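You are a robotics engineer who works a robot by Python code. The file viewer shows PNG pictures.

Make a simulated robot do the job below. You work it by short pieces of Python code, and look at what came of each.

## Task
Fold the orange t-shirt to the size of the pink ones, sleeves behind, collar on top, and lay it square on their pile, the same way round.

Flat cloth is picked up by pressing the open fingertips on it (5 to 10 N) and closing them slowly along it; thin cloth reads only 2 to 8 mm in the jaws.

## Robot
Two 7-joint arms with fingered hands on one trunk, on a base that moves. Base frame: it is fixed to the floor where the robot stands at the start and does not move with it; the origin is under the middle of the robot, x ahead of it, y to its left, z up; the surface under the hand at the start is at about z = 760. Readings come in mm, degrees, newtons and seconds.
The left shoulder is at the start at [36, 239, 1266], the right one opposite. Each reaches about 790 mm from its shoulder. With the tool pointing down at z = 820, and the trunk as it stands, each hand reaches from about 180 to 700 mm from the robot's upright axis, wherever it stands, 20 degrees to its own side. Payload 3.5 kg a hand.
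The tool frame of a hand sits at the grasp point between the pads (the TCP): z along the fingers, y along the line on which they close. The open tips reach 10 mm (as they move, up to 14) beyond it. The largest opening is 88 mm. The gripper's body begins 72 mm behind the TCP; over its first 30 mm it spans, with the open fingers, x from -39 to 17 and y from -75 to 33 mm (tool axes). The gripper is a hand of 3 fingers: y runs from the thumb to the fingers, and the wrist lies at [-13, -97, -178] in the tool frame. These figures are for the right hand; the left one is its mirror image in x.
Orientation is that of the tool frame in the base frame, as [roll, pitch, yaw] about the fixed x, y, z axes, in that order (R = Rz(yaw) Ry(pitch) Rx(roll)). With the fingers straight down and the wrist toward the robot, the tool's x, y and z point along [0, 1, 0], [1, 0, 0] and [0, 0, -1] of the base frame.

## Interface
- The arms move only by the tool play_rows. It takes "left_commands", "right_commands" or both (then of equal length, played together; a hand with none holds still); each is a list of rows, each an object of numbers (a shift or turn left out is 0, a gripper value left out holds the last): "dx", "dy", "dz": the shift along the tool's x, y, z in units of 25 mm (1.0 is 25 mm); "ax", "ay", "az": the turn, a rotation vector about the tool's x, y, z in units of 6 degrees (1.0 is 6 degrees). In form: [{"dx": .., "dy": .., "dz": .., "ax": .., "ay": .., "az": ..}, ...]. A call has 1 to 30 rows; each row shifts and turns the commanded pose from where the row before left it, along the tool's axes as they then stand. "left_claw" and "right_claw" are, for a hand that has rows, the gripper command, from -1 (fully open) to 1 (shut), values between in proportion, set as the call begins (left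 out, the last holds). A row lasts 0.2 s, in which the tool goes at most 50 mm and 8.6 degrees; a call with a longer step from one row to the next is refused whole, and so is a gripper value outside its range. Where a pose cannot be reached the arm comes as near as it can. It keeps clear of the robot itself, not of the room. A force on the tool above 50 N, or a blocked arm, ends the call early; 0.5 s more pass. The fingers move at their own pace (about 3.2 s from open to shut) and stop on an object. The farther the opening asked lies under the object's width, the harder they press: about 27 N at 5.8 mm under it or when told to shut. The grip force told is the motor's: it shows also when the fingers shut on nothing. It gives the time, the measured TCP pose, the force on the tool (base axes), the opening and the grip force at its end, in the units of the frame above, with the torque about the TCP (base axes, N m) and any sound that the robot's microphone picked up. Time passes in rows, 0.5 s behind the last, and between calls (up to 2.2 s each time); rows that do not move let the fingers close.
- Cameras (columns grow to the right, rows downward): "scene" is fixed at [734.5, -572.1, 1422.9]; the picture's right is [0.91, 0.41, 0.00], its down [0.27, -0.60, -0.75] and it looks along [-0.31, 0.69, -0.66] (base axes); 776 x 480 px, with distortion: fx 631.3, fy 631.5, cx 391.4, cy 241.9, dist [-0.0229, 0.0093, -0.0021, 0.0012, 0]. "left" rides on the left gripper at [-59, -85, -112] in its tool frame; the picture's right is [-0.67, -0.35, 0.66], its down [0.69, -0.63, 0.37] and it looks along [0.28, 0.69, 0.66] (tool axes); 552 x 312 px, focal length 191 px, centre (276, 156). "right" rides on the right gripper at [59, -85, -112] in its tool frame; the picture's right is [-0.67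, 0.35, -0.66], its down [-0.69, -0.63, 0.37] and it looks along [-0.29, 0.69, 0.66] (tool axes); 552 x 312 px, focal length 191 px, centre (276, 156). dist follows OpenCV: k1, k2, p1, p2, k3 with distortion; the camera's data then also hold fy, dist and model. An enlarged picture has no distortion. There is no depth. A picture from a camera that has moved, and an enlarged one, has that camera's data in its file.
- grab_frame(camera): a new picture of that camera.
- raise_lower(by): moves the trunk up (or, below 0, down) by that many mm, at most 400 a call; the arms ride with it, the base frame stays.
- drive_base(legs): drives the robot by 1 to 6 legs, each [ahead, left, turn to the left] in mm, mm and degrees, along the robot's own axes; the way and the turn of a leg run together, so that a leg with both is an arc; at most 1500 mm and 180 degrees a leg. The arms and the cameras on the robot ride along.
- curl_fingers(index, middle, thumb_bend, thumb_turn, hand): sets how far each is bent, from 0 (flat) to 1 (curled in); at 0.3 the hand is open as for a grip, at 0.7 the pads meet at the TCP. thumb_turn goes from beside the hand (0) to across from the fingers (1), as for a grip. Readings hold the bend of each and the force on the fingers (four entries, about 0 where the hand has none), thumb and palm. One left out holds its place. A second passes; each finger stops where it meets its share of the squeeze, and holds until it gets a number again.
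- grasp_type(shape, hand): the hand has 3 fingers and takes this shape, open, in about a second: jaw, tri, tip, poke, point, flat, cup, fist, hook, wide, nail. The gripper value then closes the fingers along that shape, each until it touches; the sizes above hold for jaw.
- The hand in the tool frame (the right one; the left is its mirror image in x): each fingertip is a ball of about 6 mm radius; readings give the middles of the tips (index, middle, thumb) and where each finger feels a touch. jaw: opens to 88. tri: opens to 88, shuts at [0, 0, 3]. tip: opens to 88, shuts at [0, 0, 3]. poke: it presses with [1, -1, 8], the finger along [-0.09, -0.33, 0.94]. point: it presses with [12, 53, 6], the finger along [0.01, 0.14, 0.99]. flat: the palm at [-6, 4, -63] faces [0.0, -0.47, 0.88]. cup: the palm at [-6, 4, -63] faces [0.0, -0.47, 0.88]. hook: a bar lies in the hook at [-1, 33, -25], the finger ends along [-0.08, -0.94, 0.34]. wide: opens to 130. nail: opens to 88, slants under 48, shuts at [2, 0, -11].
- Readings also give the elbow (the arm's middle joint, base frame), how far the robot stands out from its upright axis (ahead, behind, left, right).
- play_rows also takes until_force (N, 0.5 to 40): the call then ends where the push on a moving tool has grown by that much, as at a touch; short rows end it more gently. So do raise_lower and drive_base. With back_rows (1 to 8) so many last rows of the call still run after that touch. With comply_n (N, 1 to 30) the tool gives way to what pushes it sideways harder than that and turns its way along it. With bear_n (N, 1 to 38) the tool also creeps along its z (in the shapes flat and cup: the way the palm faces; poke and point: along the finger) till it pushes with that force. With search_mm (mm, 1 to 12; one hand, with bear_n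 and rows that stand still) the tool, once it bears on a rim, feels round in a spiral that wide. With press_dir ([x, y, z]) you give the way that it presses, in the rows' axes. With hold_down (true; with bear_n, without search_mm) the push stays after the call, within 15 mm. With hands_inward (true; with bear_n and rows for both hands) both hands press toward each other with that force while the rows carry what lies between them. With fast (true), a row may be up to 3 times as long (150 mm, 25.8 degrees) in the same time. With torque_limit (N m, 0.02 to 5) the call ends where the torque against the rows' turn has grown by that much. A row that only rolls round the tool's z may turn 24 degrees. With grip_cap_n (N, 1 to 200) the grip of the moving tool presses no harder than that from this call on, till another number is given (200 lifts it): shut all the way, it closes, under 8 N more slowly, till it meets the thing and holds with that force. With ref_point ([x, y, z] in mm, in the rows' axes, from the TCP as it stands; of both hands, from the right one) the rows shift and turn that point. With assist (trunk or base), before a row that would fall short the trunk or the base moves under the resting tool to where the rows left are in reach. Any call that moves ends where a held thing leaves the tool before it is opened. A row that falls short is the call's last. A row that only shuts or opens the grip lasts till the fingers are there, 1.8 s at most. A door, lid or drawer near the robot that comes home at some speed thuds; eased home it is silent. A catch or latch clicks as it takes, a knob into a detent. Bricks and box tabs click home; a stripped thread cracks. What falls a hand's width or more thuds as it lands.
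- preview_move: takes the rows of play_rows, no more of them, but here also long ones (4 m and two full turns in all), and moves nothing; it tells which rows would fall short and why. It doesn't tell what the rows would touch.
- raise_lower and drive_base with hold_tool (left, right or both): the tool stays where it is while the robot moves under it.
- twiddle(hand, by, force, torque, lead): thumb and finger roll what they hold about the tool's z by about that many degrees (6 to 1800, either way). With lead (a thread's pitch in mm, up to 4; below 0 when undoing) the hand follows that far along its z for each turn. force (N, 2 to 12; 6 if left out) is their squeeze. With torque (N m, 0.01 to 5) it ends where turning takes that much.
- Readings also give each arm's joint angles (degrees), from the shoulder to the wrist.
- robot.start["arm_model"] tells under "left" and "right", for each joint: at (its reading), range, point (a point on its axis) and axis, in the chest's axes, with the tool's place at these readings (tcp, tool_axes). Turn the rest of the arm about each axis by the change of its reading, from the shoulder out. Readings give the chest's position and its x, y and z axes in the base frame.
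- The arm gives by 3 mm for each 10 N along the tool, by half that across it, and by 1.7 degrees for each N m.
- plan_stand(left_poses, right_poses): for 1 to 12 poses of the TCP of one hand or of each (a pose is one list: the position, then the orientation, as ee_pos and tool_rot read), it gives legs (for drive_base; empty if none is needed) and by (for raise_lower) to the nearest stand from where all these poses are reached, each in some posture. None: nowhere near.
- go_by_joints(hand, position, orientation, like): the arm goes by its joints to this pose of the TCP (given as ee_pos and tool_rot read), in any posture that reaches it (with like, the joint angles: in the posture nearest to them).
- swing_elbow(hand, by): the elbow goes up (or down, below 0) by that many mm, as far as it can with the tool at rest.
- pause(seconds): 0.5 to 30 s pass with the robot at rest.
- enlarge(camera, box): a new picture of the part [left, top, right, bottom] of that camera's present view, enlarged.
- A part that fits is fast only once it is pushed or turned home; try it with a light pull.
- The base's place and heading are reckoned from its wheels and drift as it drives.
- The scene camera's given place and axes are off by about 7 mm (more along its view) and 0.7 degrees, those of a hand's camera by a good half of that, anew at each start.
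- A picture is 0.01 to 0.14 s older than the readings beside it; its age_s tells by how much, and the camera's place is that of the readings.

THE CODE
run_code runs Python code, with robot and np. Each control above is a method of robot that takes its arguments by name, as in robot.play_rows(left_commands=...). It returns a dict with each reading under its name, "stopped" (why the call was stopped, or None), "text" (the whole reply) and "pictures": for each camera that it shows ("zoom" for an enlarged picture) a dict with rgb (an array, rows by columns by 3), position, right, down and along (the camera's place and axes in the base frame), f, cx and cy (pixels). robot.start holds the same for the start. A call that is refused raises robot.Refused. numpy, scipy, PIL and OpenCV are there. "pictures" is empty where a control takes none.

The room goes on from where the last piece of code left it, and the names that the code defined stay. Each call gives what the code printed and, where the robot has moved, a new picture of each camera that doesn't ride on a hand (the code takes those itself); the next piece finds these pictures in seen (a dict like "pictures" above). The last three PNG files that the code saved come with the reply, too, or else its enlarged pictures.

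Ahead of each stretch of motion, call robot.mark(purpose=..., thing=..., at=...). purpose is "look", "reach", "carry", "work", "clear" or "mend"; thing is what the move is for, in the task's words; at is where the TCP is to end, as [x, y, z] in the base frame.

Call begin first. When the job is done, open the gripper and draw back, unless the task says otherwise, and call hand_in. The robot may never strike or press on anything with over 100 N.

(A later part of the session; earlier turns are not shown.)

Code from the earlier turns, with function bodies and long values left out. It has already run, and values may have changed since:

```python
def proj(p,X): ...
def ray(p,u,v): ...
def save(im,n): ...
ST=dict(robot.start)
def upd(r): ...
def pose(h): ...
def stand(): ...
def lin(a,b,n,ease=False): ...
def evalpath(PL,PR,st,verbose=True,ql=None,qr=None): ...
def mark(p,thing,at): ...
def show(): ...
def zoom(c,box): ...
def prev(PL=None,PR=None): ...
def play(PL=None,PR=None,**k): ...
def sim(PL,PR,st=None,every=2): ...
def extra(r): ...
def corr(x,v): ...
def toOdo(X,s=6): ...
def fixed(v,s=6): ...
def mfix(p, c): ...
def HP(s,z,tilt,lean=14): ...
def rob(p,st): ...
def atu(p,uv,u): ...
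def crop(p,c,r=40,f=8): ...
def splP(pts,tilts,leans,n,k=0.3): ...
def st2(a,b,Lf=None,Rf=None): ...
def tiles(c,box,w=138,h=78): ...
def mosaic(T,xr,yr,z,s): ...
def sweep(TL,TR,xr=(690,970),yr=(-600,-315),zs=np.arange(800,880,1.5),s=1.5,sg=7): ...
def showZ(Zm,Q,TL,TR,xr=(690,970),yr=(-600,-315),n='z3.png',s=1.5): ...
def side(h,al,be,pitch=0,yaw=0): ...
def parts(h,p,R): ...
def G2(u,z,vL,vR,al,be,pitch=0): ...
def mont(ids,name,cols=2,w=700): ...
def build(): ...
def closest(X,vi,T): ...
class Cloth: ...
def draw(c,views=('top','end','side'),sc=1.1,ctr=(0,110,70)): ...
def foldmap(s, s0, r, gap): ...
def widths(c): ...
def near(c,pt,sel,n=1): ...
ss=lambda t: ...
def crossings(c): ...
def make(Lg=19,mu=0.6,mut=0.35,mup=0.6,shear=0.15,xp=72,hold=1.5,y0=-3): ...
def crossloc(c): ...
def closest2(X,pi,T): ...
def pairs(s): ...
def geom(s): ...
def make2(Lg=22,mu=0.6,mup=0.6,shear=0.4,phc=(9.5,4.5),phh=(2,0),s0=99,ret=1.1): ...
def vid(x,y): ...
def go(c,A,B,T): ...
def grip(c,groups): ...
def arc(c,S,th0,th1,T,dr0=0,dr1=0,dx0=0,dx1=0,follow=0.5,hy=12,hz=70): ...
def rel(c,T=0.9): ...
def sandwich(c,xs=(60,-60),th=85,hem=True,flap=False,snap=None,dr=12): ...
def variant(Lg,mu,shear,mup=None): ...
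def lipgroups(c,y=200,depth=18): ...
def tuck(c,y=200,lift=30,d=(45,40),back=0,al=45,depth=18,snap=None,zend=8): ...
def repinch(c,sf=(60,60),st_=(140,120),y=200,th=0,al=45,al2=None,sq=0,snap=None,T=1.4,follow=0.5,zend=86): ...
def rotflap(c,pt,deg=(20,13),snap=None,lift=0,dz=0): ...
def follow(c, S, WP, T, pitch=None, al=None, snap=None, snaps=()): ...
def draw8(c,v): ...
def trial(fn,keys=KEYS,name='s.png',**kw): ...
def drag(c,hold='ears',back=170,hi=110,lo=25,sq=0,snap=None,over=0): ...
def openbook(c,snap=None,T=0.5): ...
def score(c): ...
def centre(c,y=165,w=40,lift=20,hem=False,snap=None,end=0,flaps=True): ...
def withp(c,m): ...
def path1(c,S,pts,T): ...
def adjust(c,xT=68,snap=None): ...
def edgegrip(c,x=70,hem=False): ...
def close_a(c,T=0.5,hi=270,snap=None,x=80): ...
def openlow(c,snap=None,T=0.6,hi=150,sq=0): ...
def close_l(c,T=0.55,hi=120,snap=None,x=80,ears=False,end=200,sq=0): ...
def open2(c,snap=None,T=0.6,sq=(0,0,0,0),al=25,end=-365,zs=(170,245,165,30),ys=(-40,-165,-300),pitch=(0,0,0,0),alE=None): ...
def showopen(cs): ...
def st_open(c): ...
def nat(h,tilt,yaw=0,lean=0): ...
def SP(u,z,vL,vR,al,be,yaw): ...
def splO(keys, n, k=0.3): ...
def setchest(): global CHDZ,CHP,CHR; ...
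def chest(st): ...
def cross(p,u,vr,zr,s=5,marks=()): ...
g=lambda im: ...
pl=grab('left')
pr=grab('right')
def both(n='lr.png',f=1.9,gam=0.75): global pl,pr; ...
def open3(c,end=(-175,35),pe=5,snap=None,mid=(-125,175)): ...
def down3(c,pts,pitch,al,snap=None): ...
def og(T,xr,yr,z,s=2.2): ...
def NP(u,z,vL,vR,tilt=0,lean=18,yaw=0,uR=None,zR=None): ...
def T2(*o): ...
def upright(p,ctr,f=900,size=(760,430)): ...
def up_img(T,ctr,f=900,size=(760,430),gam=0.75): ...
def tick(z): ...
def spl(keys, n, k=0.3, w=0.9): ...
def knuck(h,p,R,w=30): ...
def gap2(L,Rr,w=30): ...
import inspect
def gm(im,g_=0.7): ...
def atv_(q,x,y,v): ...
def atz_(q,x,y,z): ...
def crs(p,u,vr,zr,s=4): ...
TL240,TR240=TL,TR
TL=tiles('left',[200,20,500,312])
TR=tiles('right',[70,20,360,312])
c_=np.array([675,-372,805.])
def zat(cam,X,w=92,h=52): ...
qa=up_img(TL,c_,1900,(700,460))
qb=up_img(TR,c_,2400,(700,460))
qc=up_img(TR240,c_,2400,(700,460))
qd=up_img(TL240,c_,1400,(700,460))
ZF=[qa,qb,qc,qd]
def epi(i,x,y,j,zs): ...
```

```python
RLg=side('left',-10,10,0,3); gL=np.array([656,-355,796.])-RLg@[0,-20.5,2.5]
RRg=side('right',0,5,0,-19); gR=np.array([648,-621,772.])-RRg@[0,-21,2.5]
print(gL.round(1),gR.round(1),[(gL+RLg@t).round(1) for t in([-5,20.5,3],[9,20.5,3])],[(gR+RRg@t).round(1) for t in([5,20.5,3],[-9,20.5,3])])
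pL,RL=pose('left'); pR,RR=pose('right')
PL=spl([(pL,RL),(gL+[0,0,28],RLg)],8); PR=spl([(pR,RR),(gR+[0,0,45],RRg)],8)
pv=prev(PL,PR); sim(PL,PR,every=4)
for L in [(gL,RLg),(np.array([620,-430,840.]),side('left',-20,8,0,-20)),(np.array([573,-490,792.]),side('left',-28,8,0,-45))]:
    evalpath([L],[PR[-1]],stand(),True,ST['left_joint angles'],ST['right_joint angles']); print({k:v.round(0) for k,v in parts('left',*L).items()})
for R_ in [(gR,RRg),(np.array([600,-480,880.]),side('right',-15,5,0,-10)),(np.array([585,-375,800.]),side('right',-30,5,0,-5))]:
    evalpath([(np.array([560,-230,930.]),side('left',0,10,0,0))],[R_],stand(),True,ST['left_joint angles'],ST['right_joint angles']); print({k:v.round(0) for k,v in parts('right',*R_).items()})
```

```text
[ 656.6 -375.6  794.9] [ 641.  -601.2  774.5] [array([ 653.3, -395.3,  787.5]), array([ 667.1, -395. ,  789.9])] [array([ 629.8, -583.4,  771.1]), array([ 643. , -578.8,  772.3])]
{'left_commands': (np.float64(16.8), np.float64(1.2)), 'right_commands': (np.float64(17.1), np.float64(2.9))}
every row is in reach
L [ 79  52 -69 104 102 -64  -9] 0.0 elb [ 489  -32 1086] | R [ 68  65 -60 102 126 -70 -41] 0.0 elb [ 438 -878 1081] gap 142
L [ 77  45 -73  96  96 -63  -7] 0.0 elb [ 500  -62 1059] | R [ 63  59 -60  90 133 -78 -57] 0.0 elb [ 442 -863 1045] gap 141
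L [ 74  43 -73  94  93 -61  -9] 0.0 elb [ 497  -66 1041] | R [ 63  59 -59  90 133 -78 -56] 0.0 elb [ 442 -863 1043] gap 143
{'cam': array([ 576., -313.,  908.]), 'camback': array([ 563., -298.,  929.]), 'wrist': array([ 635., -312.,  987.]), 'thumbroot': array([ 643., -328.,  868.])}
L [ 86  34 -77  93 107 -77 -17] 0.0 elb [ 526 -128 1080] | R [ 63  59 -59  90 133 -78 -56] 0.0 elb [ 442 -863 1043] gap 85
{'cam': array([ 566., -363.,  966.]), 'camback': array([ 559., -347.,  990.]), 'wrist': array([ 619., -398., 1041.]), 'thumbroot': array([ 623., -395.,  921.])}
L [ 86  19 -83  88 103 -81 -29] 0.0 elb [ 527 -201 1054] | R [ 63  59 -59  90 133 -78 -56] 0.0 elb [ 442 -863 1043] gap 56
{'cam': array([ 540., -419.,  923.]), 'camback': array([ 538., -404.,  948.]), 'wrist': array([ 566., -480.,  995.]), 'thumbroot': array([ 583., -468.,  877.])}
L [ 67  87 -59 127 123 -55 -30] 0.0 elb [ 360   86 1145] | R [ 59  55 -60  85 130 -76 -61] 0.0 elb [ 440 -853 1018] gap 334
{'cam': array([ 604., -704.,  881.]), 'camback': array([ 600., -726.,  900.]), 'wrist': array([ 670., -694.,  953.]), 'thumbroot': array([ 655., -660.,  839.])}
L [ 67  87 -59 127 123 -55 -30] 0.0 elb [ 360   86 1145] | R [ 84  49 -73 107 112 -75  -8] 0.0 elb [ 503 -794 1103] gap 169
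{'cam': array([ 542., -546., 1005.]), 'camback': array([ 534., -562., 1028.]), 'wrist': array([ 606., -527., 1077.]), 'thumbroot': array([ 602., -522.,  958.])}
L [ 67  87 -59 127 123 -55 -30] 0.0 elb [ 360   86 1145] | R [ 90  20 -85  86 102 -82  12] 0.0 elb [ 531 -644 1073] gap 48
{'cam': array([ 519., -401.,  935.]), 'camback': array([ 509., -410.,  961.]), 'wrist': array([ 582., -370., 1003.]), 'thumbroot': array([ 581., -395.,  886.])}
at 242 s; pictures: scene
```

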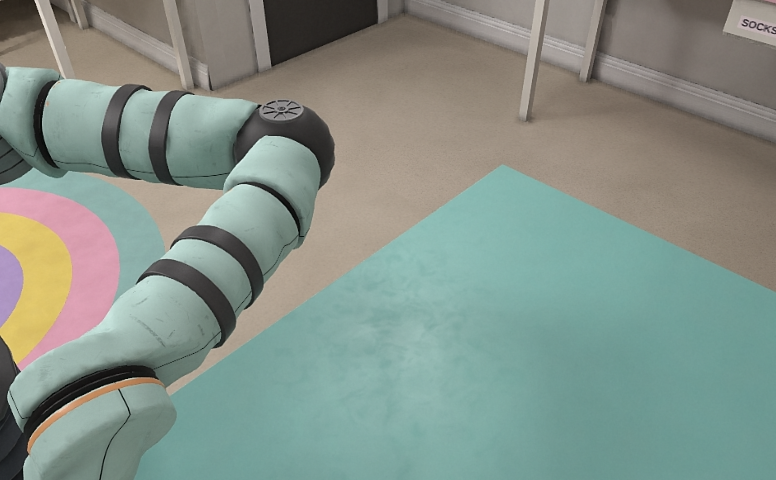

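```python
PL=spl([(pL,RL),(gL+[0,0,35],RLg),(gL,RLg)],11); PR=spl([(pR,RR),(np.array([641,-618,835.]),RRg)],11)
pv=prev(PL,PR)
if 'every row' in pv['text']:
    mark('mend','orange t-shirt',gL); play(PL,PR); show(); both()
    z1=zat('right',gL); z2=zat('left',gL); save(gm(np.hstack([z2['rgb'],z1['rgb']])),'z.png')
```

```text
{'left_commands': (np.float64(15.1), np.float64(1.1)), 'right_commands': (np.float64(11.6), np.float64(2.1))}
every row is in reach
left joints allow a turn about the tool's z of: [220.0, -160.0]
right joints allow a turn about the tool's z of: [150.0, -190.0]
stops so far: 1
t 244.9 stopped None stand [ 146.3 -425.3   -0.1 -140.3]
left [ 655.8 -375.2  795.1] z [ 16.  18. -97.] y [  5. -98. -17.] F [-0.4, -0.4, -0.7] w 27.7 g 0.1 q [ 74.  43. -74.  94.  93. -61. -10.] elb [ 492.6  -65.1 1045. ]
right [ 640.  -619.2  835.3] z [   8.    3. -100.] y [-32.  95.   0.] F [0.2, -2.1, 3.5] w 30.4 g 0.1 q [ 64.  63. -60.  91. 137. -78. -58.] elb [ 433.2 -874.8 1062. ]
at 245 s; pictures: scene, lr.png, z.png
```

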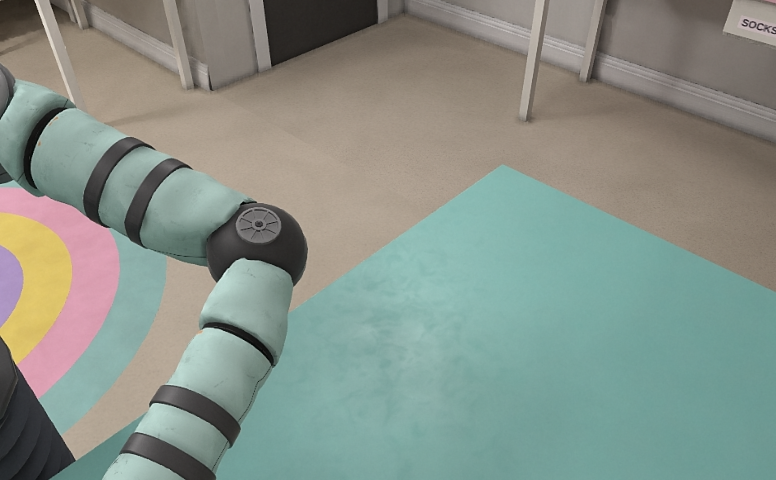

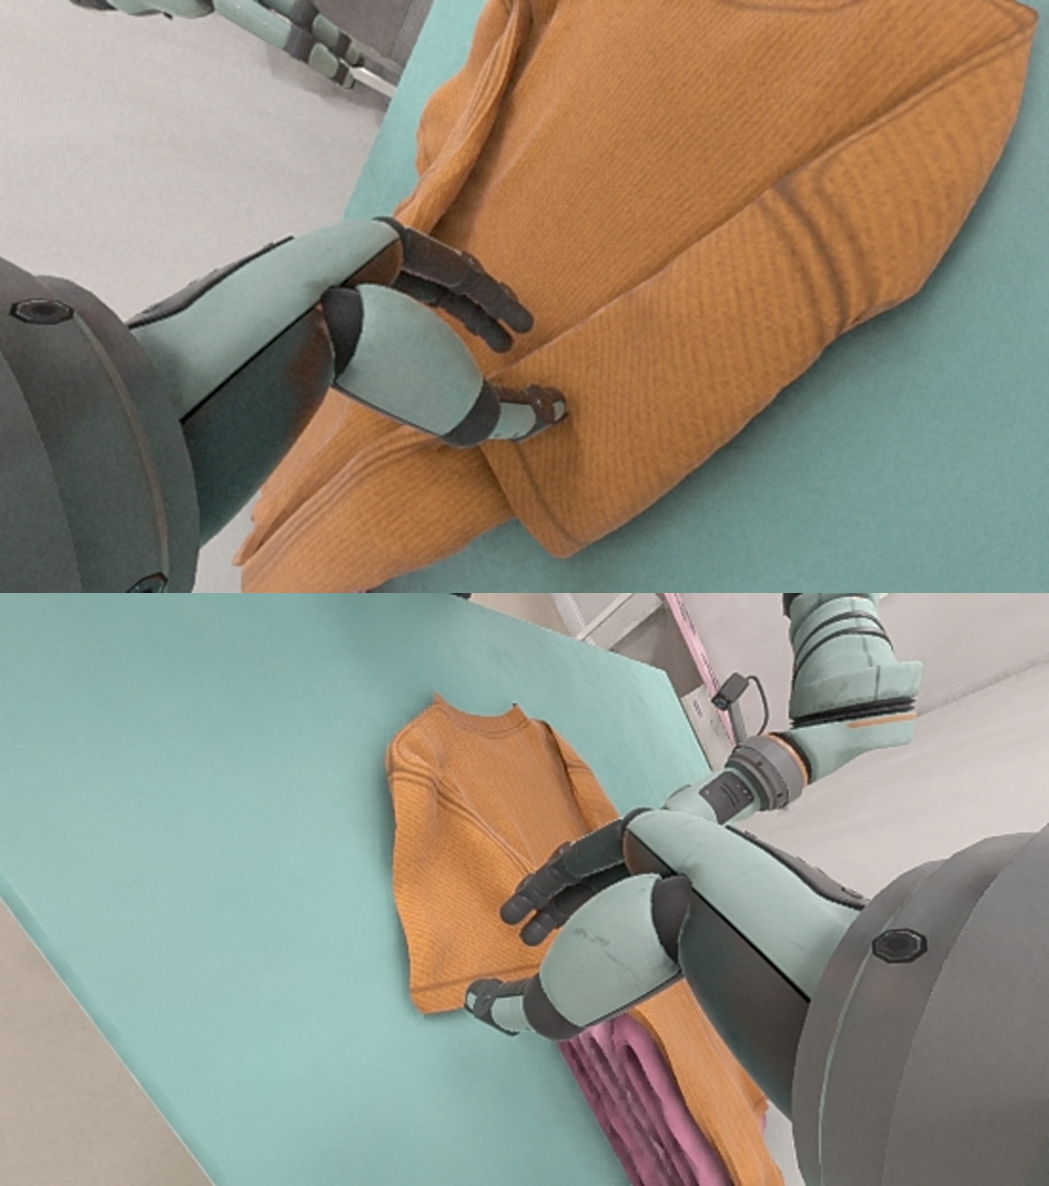

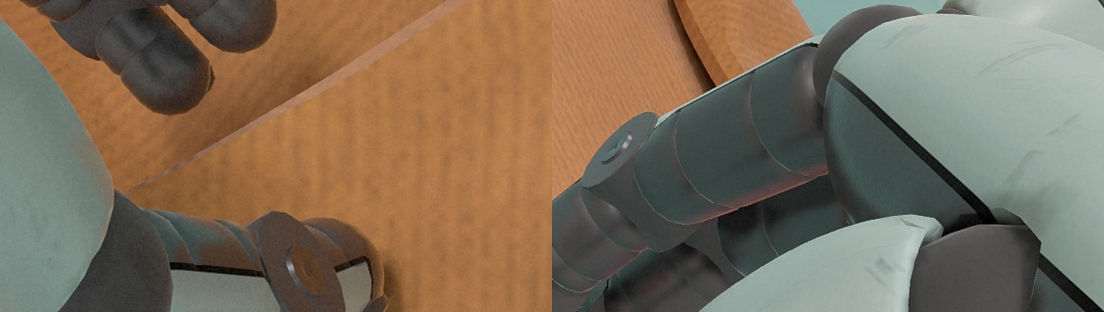

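```python
rows=[{'dy':-13/25/5.,'dz':1.5/25}]*3+[{'dy':-13/25/5.}]*2+[{}]*2
mark('mend','orange t-shirt',gL)
r=upd(robot.play_rows(left_commands=rows,left_claw=1)); extra(r); show(); print(ST['left_fingertips'])
z2=zat('left',pose('left')[0],138,78); save(gm(z2['rgb']),'z.png')
```

```text
left joints allow a turn about the tool's z of: [220.0, -160.0]
stops so far: 1
t 246.8 stopped None stand [ 146.3 -425.3   -0.1 -140.3]
left [ 656.6 -362.2  792.9] z [ 16.  18. -97.] y [  5. -98. -17.] F [-3.0, -2.7, 1.8] w 0.0 g 26.5 q [ 73.  45. -73.  95.  94. -60. -12.] elb [ 488.  -55. 1044.]
right [ 640.  -619.1  835.4] z [   8.    3. -100.] y [-32.  95.   0.] F [0.3, -2.0, 3.5] w 30.4 g 0.1 q [ 64.  63. -60.  91. 137. -78. -58.] elb [ 433.2 -874.8 1062. ]
[[-4.6, -0.9, 2.5], [9.1, 2.0, 4.1], [1.8, -3.7, 2.8]]
at 247 s; pictures: scene, z.png
```

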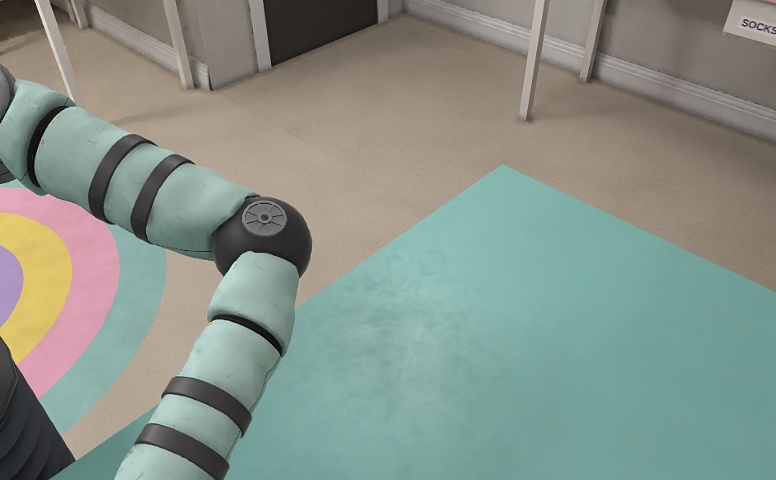

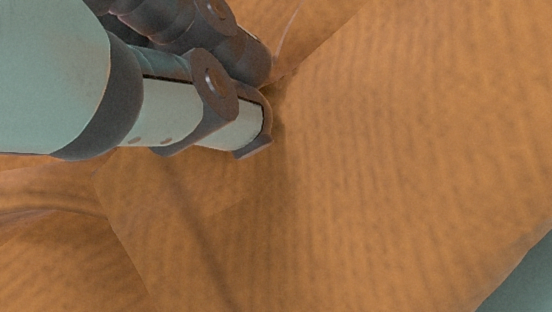

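```python
pL,RL=pose('left')
KL=[(pL,RL),(np.array([643,-378,822.]),side('left',-13,10,0,-4)),(np.array([612,-432,835.]),side('left',-20,9,0,-24)),(np.array([583,-470,818.]),side('left',-26,8,0,-39)),(np.array([576,-481,798.]),side('left',-28,8,0,-44))]
PL=spl(KL,14); pv=prev(PL,None); print([x[0].round(0).tolist() for x in PL])
if 'every row' in pv['text']:
    mark('mend','orange t-shirt',PL[-1][0]); play(PL[:6],None); show(); both()
```

```text
{'left_commands': (np.float64(13.8), np.float64(4.4))}
every row is in reach
[[652.0, -366.0, 804.0], [648.0, -372.0, 815.0], [642.0, -379.0, 822.0], [637.0, -388.0, 826.0], [631.0, -398.0, 830.0], [625.0, -410.0, 833.0], [618.0, -422.0, 834.0], [611.0, -433.0, 835.0], [603.0, -444.0, 833.0], [595.0, -454.0, 829.0], [588.0, -463.0, 823.0], [583.0, -471.0, 817.0], [579.0, -476.0, 808.0], [576.0, -481.0, 798.0]]
left joints allow a turn about the tool's z of: [220.0, -150.0]
stops so far: 1
t 249.1 stopped None stand [ 146.3 -425.3   -0.1 -140.3]
left [ 624.9 -409.7  832.7] z [ 24.  24. -94.] y [-26. -92. -30.] F [-1.2, -0.2, 0.1] w 0.0 g 27.3 q [ 83.  38. -76.  96. 103. -73. -16.] elb [ 513.7 -101.1 1074. ]
right [ 640.  -619.6  835.3] z [   8.    3. -100.] y [-32.  95.   0.] F [0.5, -1.8, 2.3] w 30.4 g 0.1 q [ 64.  63. -60.  91. 137. -78. -58.] elb [ 433.2 -874.8 1062. ]
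at 249 s; pictures: scene, lr.png
```

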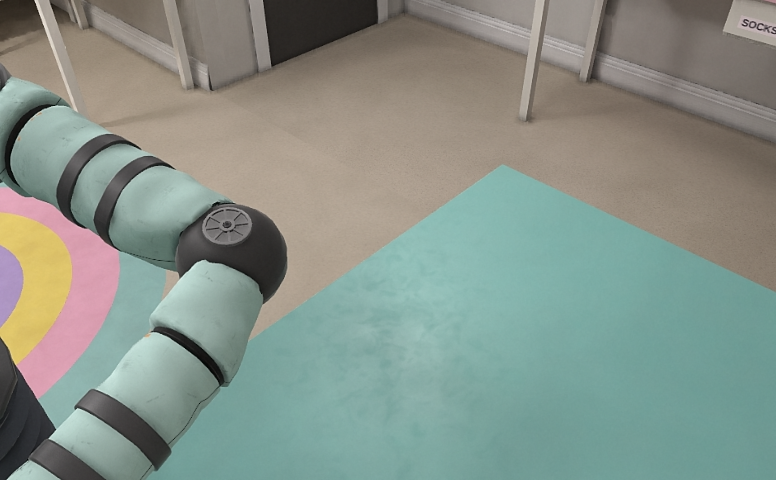

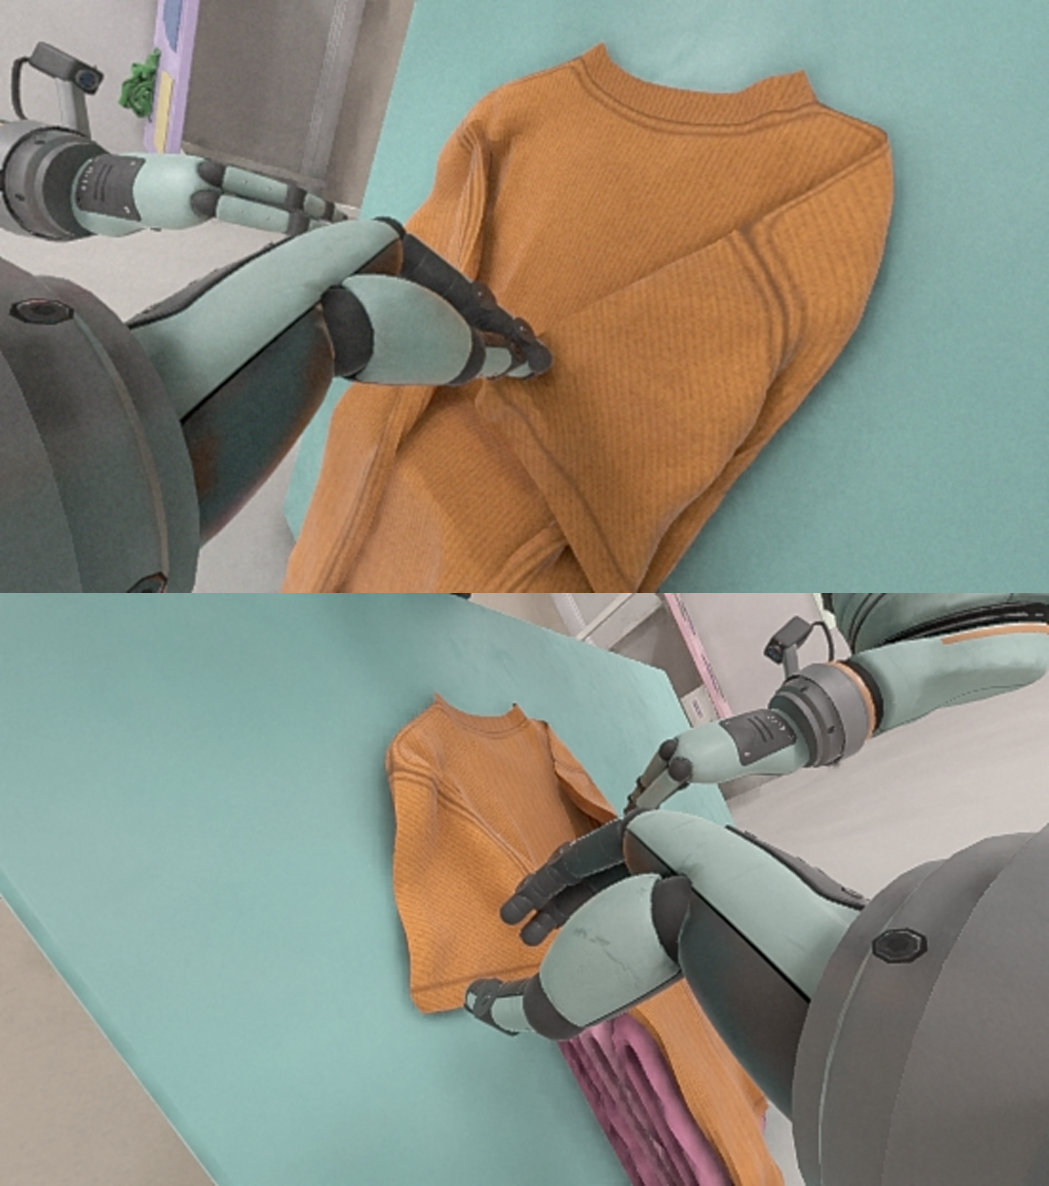

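```python
play(PL[6:],None); show(); both()
TL=tiles('left',[180,0,552,312]); print(TL[0]['position'])
save(og(TL,(440,760),(-620,-280),776,2.2),'o.png')
```

```text
left joints allow a turn about the tool's z of: [100.0, -160.0]
stops so far: 1
t 251.2 stopped None stand [ 146.3 -425.3   -0.1 -140.3]
left [ 575.7 -481.4  798.1] z [ 42.  24. -88.] y [-61. -64. -47.] F [-0.5, 0.3, 0.7] w 0.0 g 26.7 q [ 86.  21. -82.  90. 103. -82. -28.] elb [ 524.1 -190.7 1060. ]
right [ 640.  -619.5  835.3] z [   8.    3. -100.] y [-32.  95.   0.] F [0.1, -1.9, 1.9] w 30.4 g 0.1 q [ 64.  63. -60.  91. 137. -78. -58.] elb [ 433.2 -874.8 1062. ]
[ 540.3 -409.2  926.7]
at 252 s; pictures: scene, lr.png, o.png
```

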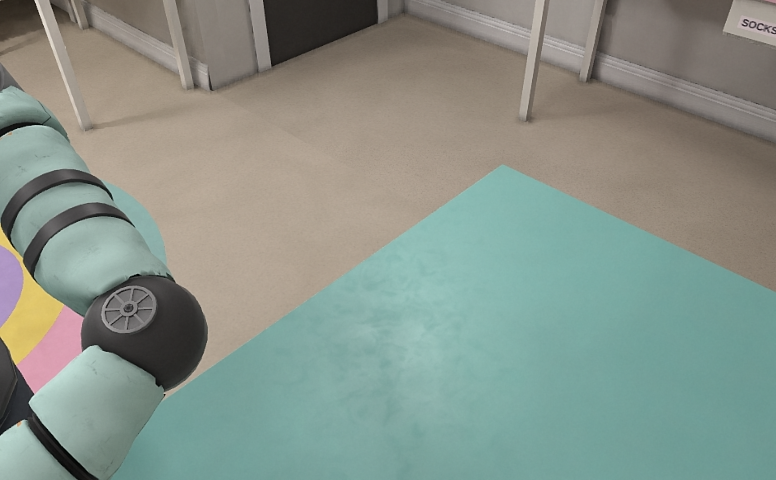

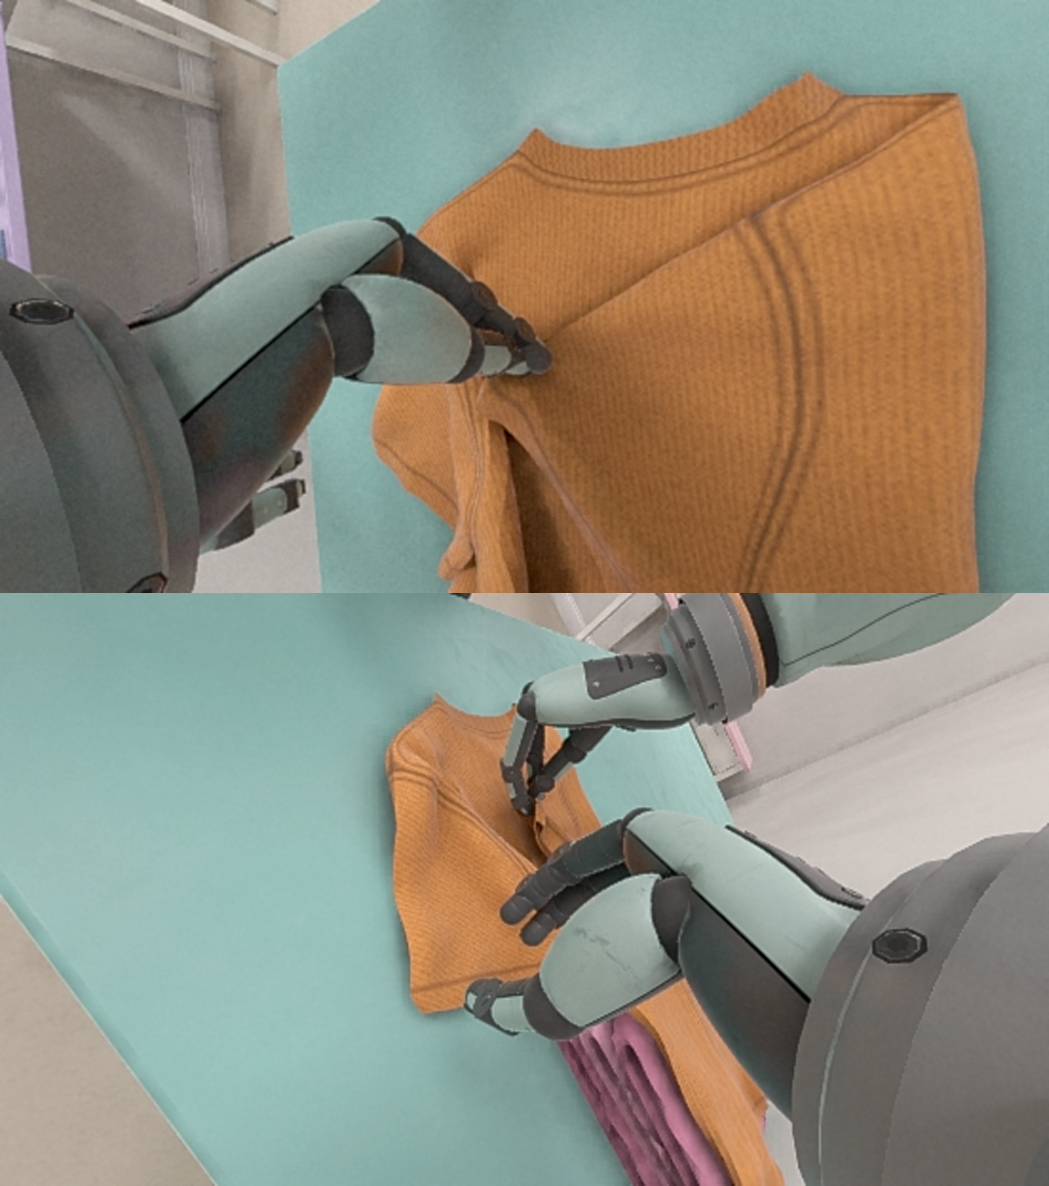

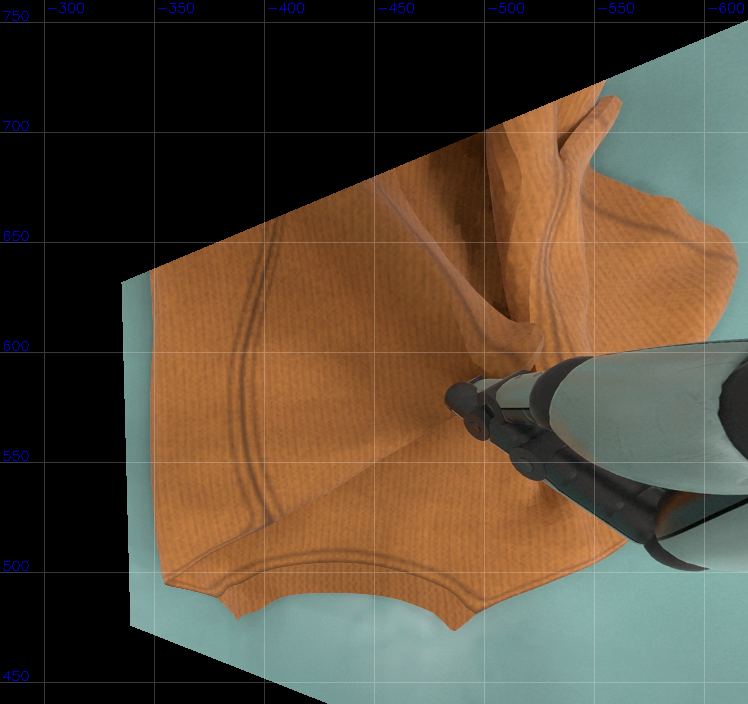

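```python
TR=tiles('right',[170,40,320,250]); print(TR[0]['position'])
save(og(TR,(520,720),(-680,-520),767,4),'o.png')
for (u,z,v,t,ln) in [(480,880,-260,0,15),(490,775,-362,0,15),(490,775,-362,-10,15),(490,775,-362,10,15),(490,775,-362,-20,15)]:
    L,R_=NP(u,z,v,-515,t,ln); print(u,z,v,t,ln,end=' '); evalpath([L],[R_],stand(),True,ST['left_joint angles'],ST['right_joint angles']); print({k:v.round(0) for k,v in parts('left',*L).items()})
```

```text
[ 607.8 -721.6  943.2]
480 880 -260 0 15 L [  17    5    0  142   87 -157   90] 41.7 elb [ 277 -163  819] | R [   9  -21  -19  142   34 -142   62] 30.0 elb [ 228 -545  837] gap 155
{'cam': array([ 395., -288., 1003.]), 'camback': array([ 375., -292., 1025.]), 'wrist': array([ 383., -201., 1049.]), 'thumbroot': array([ 420., -243.,  943.])}
490 775 -362 0 15 L [  16   28  -47  136   31 -105   98] 0.1 elb [270 -65 841] | R [  70   53 -101  140  159   94  -84] 0.0 elb [ 463 -835 1039] gap 53
{'cam': array([ 405., -390.,  898.]), 'camback': array([ 385., -394.,  920.]), 'wrist': array([ 393., -303.,  944.]), 'thumbroot': array([ 430., -345.,  838.])}
490 775 -362 -10 15 L [  32   39  -54  134   52 -106  113] 0.1 elb [353 -30 891] | R [  18   33  -39  136   51 -108   97] 0.1 elb [ 285 -807  858] gap 60
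{'cam': array([ 426., -387.,  911.]), 'camback': array([ 410., -389.,  936.]), 'wrist': array([ 425., -300.,  957.]), 'thumbroot': array([ 442., -343.,  847.])}
490 775 -362 10 15 L [  1  18 -43 136   7 -90  79] 0.0 elb [ 184 -109  823] | R [  41   50  -80  140  137  103 -108] 0.0 elb [ 377 -855  941] gap 44
{'cam': array([ 387., -394.,  883.]), 'camback': array([ 364., -399.,  901.]), 'wrist': array([ 364., -308.,  925.]), 'thumbroot': array([ 420., -348.,  827.])}
490 775 -362 -20 15 L [  41   42  -56  130   67 -103  113] 0.0 elb [389 -23 922] | R [  30   42  -45  131   68 -106  104] 0.0 elb [ 345 -834  900] gap 65
{'cam': array([ 448., -384.,  920.]), 'camback': array([ 436., -386.,  947.]), 'wrist': array([ 460., -298.,  965.]), 'thumbroot': array([ 456., -341.,  854.])}
at 252 s; pictures: o.png
```

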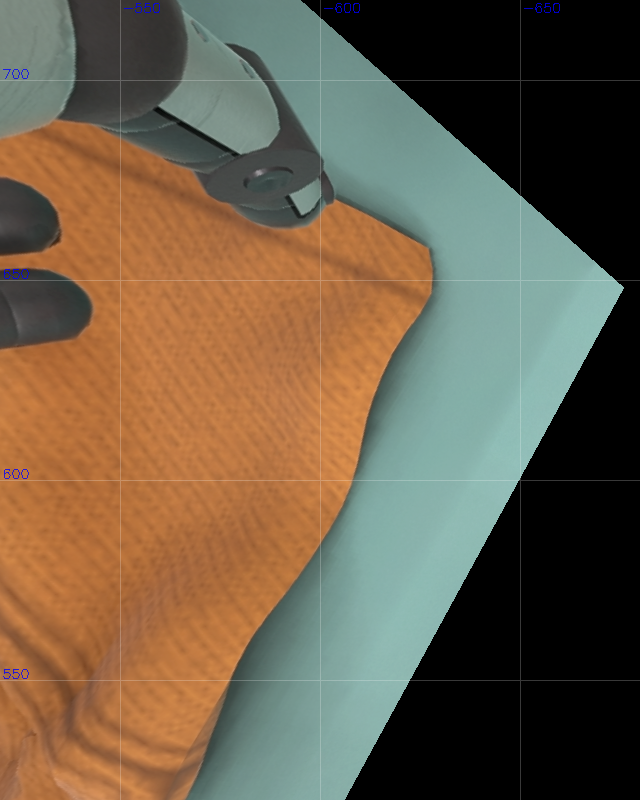

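```python
pL,RL=pose('left')
E=(pL+[0,-1,-9],RL); mark('mend','orange t-shirt',E[0])
play(lin((pL,RL),E,2),None)
r=upd(robot.play_rows(left_commands=[{}]*5,left_claw=0.3)); extra(r); show(); both()
pL,RL=pose('left'); pR,RR=pose('right')
gR=np.array([650,-620,772.])-RRg@[0,-21,2.5]
WL=(np.array([505,-265,850.]),nat('left',-15,0,15))
KL=[(pL,RL),(pL+[-10,-3,35],side('left',-25,6,0,-38)),(np.array([545,-390,880.]),side('left',-8,3,0,15)),WL]
PL=spl(KL,21); PR=[(pR,RR)]*11+spl([(pR,RR),(gR+[0,-3,30],RRg),(gR+[0,0,9],RRg)],10)
pv=prev(PL,PR); sim(PL,PR,every=3)
```

```text
left joints allow a turn about the tool's z of: [90.0, -160.0]
stops so far: 1
left joints allow a turn about the tool's z of: [90.0, -160.0]
stops so far: 1
t 254.4 stopped None stand [ 146.3 -425.3   -0.1 -140.3]
left [ 575.9 -482.5  789.5] z [ 42.  24. -88.] y [-61. -64. -47.] F [-0.4, -0.4, 0.8] w 29.6 g 0.0 q [ 85.  20. -82.  89. 102. -81. -29.] elb [ 522.9 -193.3 1054. ]
right [ 640.  -619.5  835.3] z [   8.    3. -100.] y [-32.  95.   0.] F [0.0, -2.0, 2.2] w 30.4 g 0.0 q [ 64.  63. -60.  91. 137. -78. -58.] elb [ 433.2 -874.8 1062. ]
{'left_commands': (np.float64(19.2), np.float64(8.0)), 'right_commands': (np.float64(6.3), np.float64(0.0))}
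every row is in reach
L [ 89  24 -80  94 107 -80 -15] 0.0 elb [ 532 -182 1080] | R [ 64  63 -60  90 137 -78 -58] 0.0 elb [ 436 -874 1061] gap 84
L [ 88  34 -78 106 102 -75   5] 0.0 elb [ 528 -129 1093] | R [ 64  63 -60  90 137 -78 -58] 0.0 elb [ 436 -874 1061] gap 105
L [ 84  48 -75 119  93 -70  26] 0.0 elb [ 504  -58 1097] | R [ 64  63 -60  90 137 -78 -58] 0.0 elb [ 436 -874 1061] gap 152
L [ 78  57 -73 128  85 -69  51] 0.0 elb [ 475   -9 1095] | R [ 64  62 -60  90 136 -78 -58] 0.0 elb [ 437 -872 1058] gap 193
L [ 74  66 -71 135  79 -71  75] 0.0 elb [ 445   26 1097] | R [ 63  60 -61  89 134 -77 -59] 0.0 elb [ 442 -864 1049] gap 231
L [ 68  72 -70 140  75 -73  96] 0.0 elb [ 414   53 1098] | R [ 62  58 -62  87 132 -75 -60] 0.0 elb [ 444 -858 1039] gap 271
L [ 46  71 -51 142  75 -86 108] 0.1 elb [ 368   71 1043] | R [ 61  56 -62  85 131 -75 -62] 0.0 elb [ 444 -854 1030] gap 304
at 254 s; pictures: scene, lr.png
```

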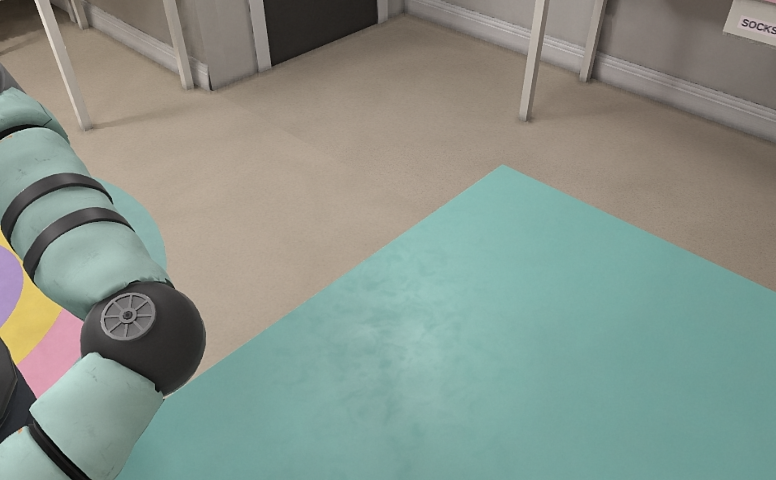

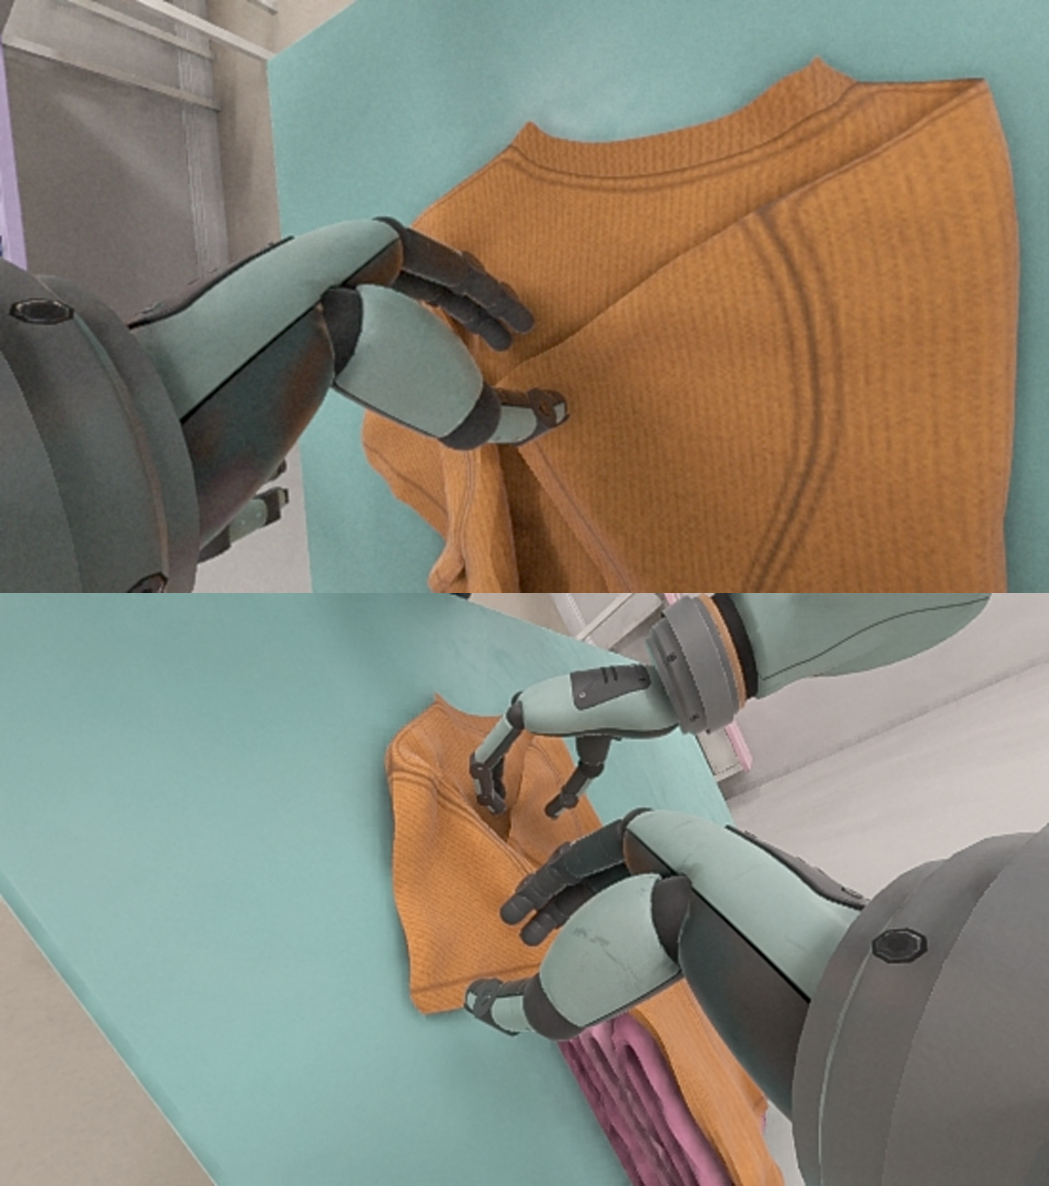

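```python
WL=(np.array([520,-262,850.]),nat('left',-15,0,15))
KL=[(pL,RL),(pL+[-10,-3,35],side('left',-25,6,0,-38)),(np.array([550,-390,875.]),side('left',-8,3,0,15)),WL]
PL=spl(KL,21); PR=[(pR,RR)]*11+spl([(pR,RR),(gR+[0,-3,30],RRg),(gR+[0,0,9],RRg)],10)
pv=prev(PL,PR)
if 'every row' in pv['text']:
    mark('mend','orange t-shirt',gR); play(PL,PR,right_claw=0.4); show(); both()
```

```text
{'left_commands': (np.float64(19.4), np.float64(8.0)), 'right_commands': (np.float64(6.3), np.float64(0.0))}
every row is in reach
left joints allow a turn about the tool's z of: [30.0, -50.0]
right joints allow a turn about the tool's z of: [170.0, -190.0]
stops so far: 1
t 259.2 stopped None stand [ 146.3 -425.3   -0.1 -140.3]
left [ 521.1 -261.3  849.4] z [-26. -25. -93.] y [ 97.  -7. -25.] F [-0.5, -0.1, -0.5] w 29.6 g 0.0 q [ 66.  78. -73. 139.  71. -70. 108.] elb [ 388.2   68.8 1109. ]
right [ 643.1 -599.1  784. ] z [   8.    3. -100.] y [-32.  95.   0.] F [1.6, -2.1, 2.1] w 25.7 g 0.1 q [ 61.  56. -61.  86. 131. -75. -61.] elb [ 440.7 -854.1 1030. ]
at 259 s; pictures: scene, lr.png
```

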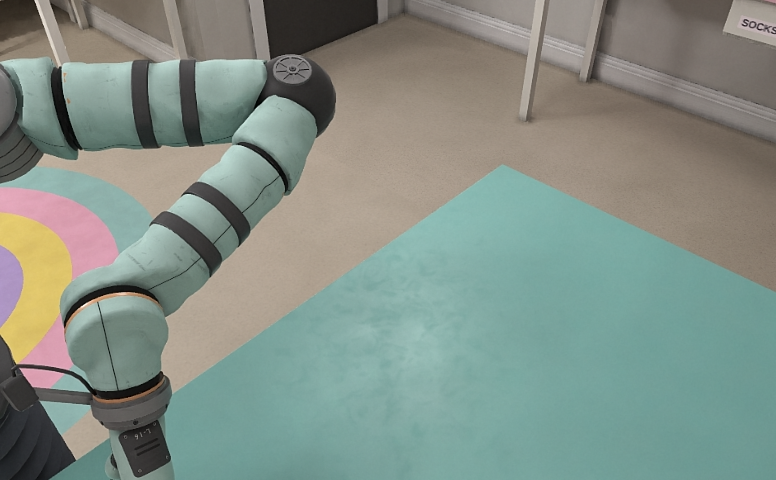

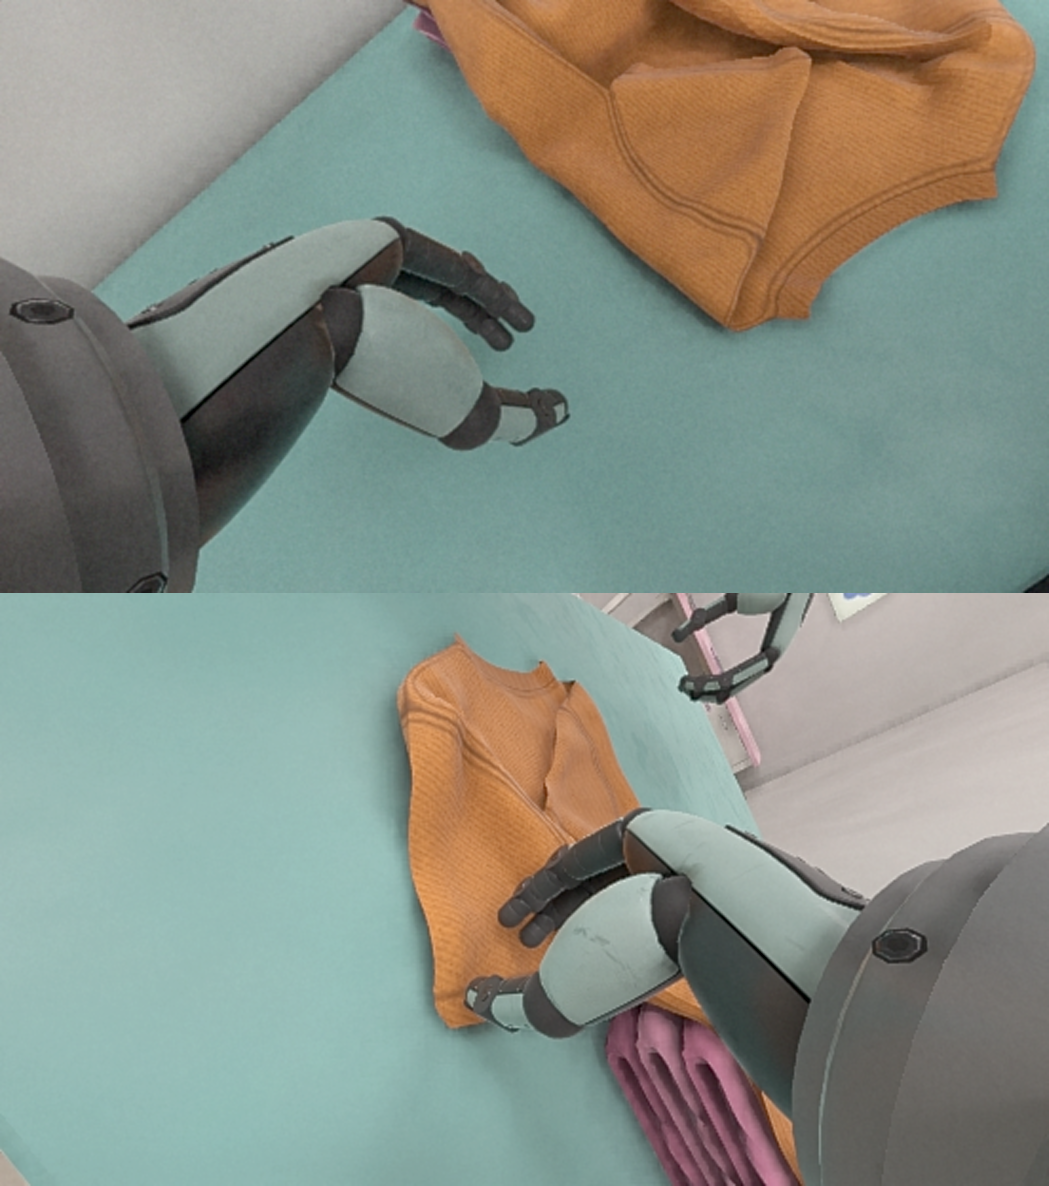

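```python
mark('mend','orange t-shirt',gR)
r=upd(robot.play_rows(right_commands=[{'dy':-1.5/25,'dz':3/25}]*2+[{}]*3,bear_n=7)); extra(r); show()
r=upd(robot.play_rows(right_commands=[{}]*7,right_claw=1,bear_n=7)); extra(r); show(); print(ST['right_fingertips'])
both(); z2=zat('right',pose('right')[0],138,78); save(gm(z2['rgb']),'z.png')
```

```text
right joints allow a turn about the tool's z of: [200.0, -180.0]
stops so far: 1
t 260.3 stopped None stand [ 146.3 -425.3   -0.1 -140.3]
left [ 521.  -261.4  849.5] z [-26. -25. -93.] y [ 97.  -8. -25.] F [-0.5, -0.1, -0.6] w 29.6 g 0.0 q [ 66.  78. -73. 139.  72. -71. 108.] elb [ 388.2   68.8 1109. ]
right [ 644.2 -601.6  777. ] z [   8.    3. -100.] y [-32.  95.   0.] F [-1.3, -1.2, 3.0] w 25.7 g 0.1 q [ 61.  55. -61.  84. 131. -75. -62.] elb [ 439.4 -853.5 1026. ]
right joints allow a turn about the tool's z of: [50.0, -180.0]
stops so far: 1
t 263.7 stopped None stand [ 146.3 -425.3   -0.1 -140.3]
left [ 520.7 -261.2  849.5] z [-26. -25. -93.] y [ 97.  -8. -25.] F [-0.5, -0.1, -0.5] w 29.6 g 0.1 q [ 66.  77. -73. 139.  72. -70. 108.] elb [ 388.5   67.9 1108. ]
right [ 645.3 -601.   770.2] z [   8.    3. -100.] y [-32.  95.   0.] F [-0.1, 1.4, 7.1] w 0.0 g 26.8 q [ 60.  54. -61.  83. 131. -75. -63.] elb [ 440.3 -850.  1021. ]
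[[4.7, -2.0, 2.6], [-8.6, -2.7, 2.5], [-0.9, 0.9, 0.6]]
at 264 s; pictures: scene, lr.png, z.png
```

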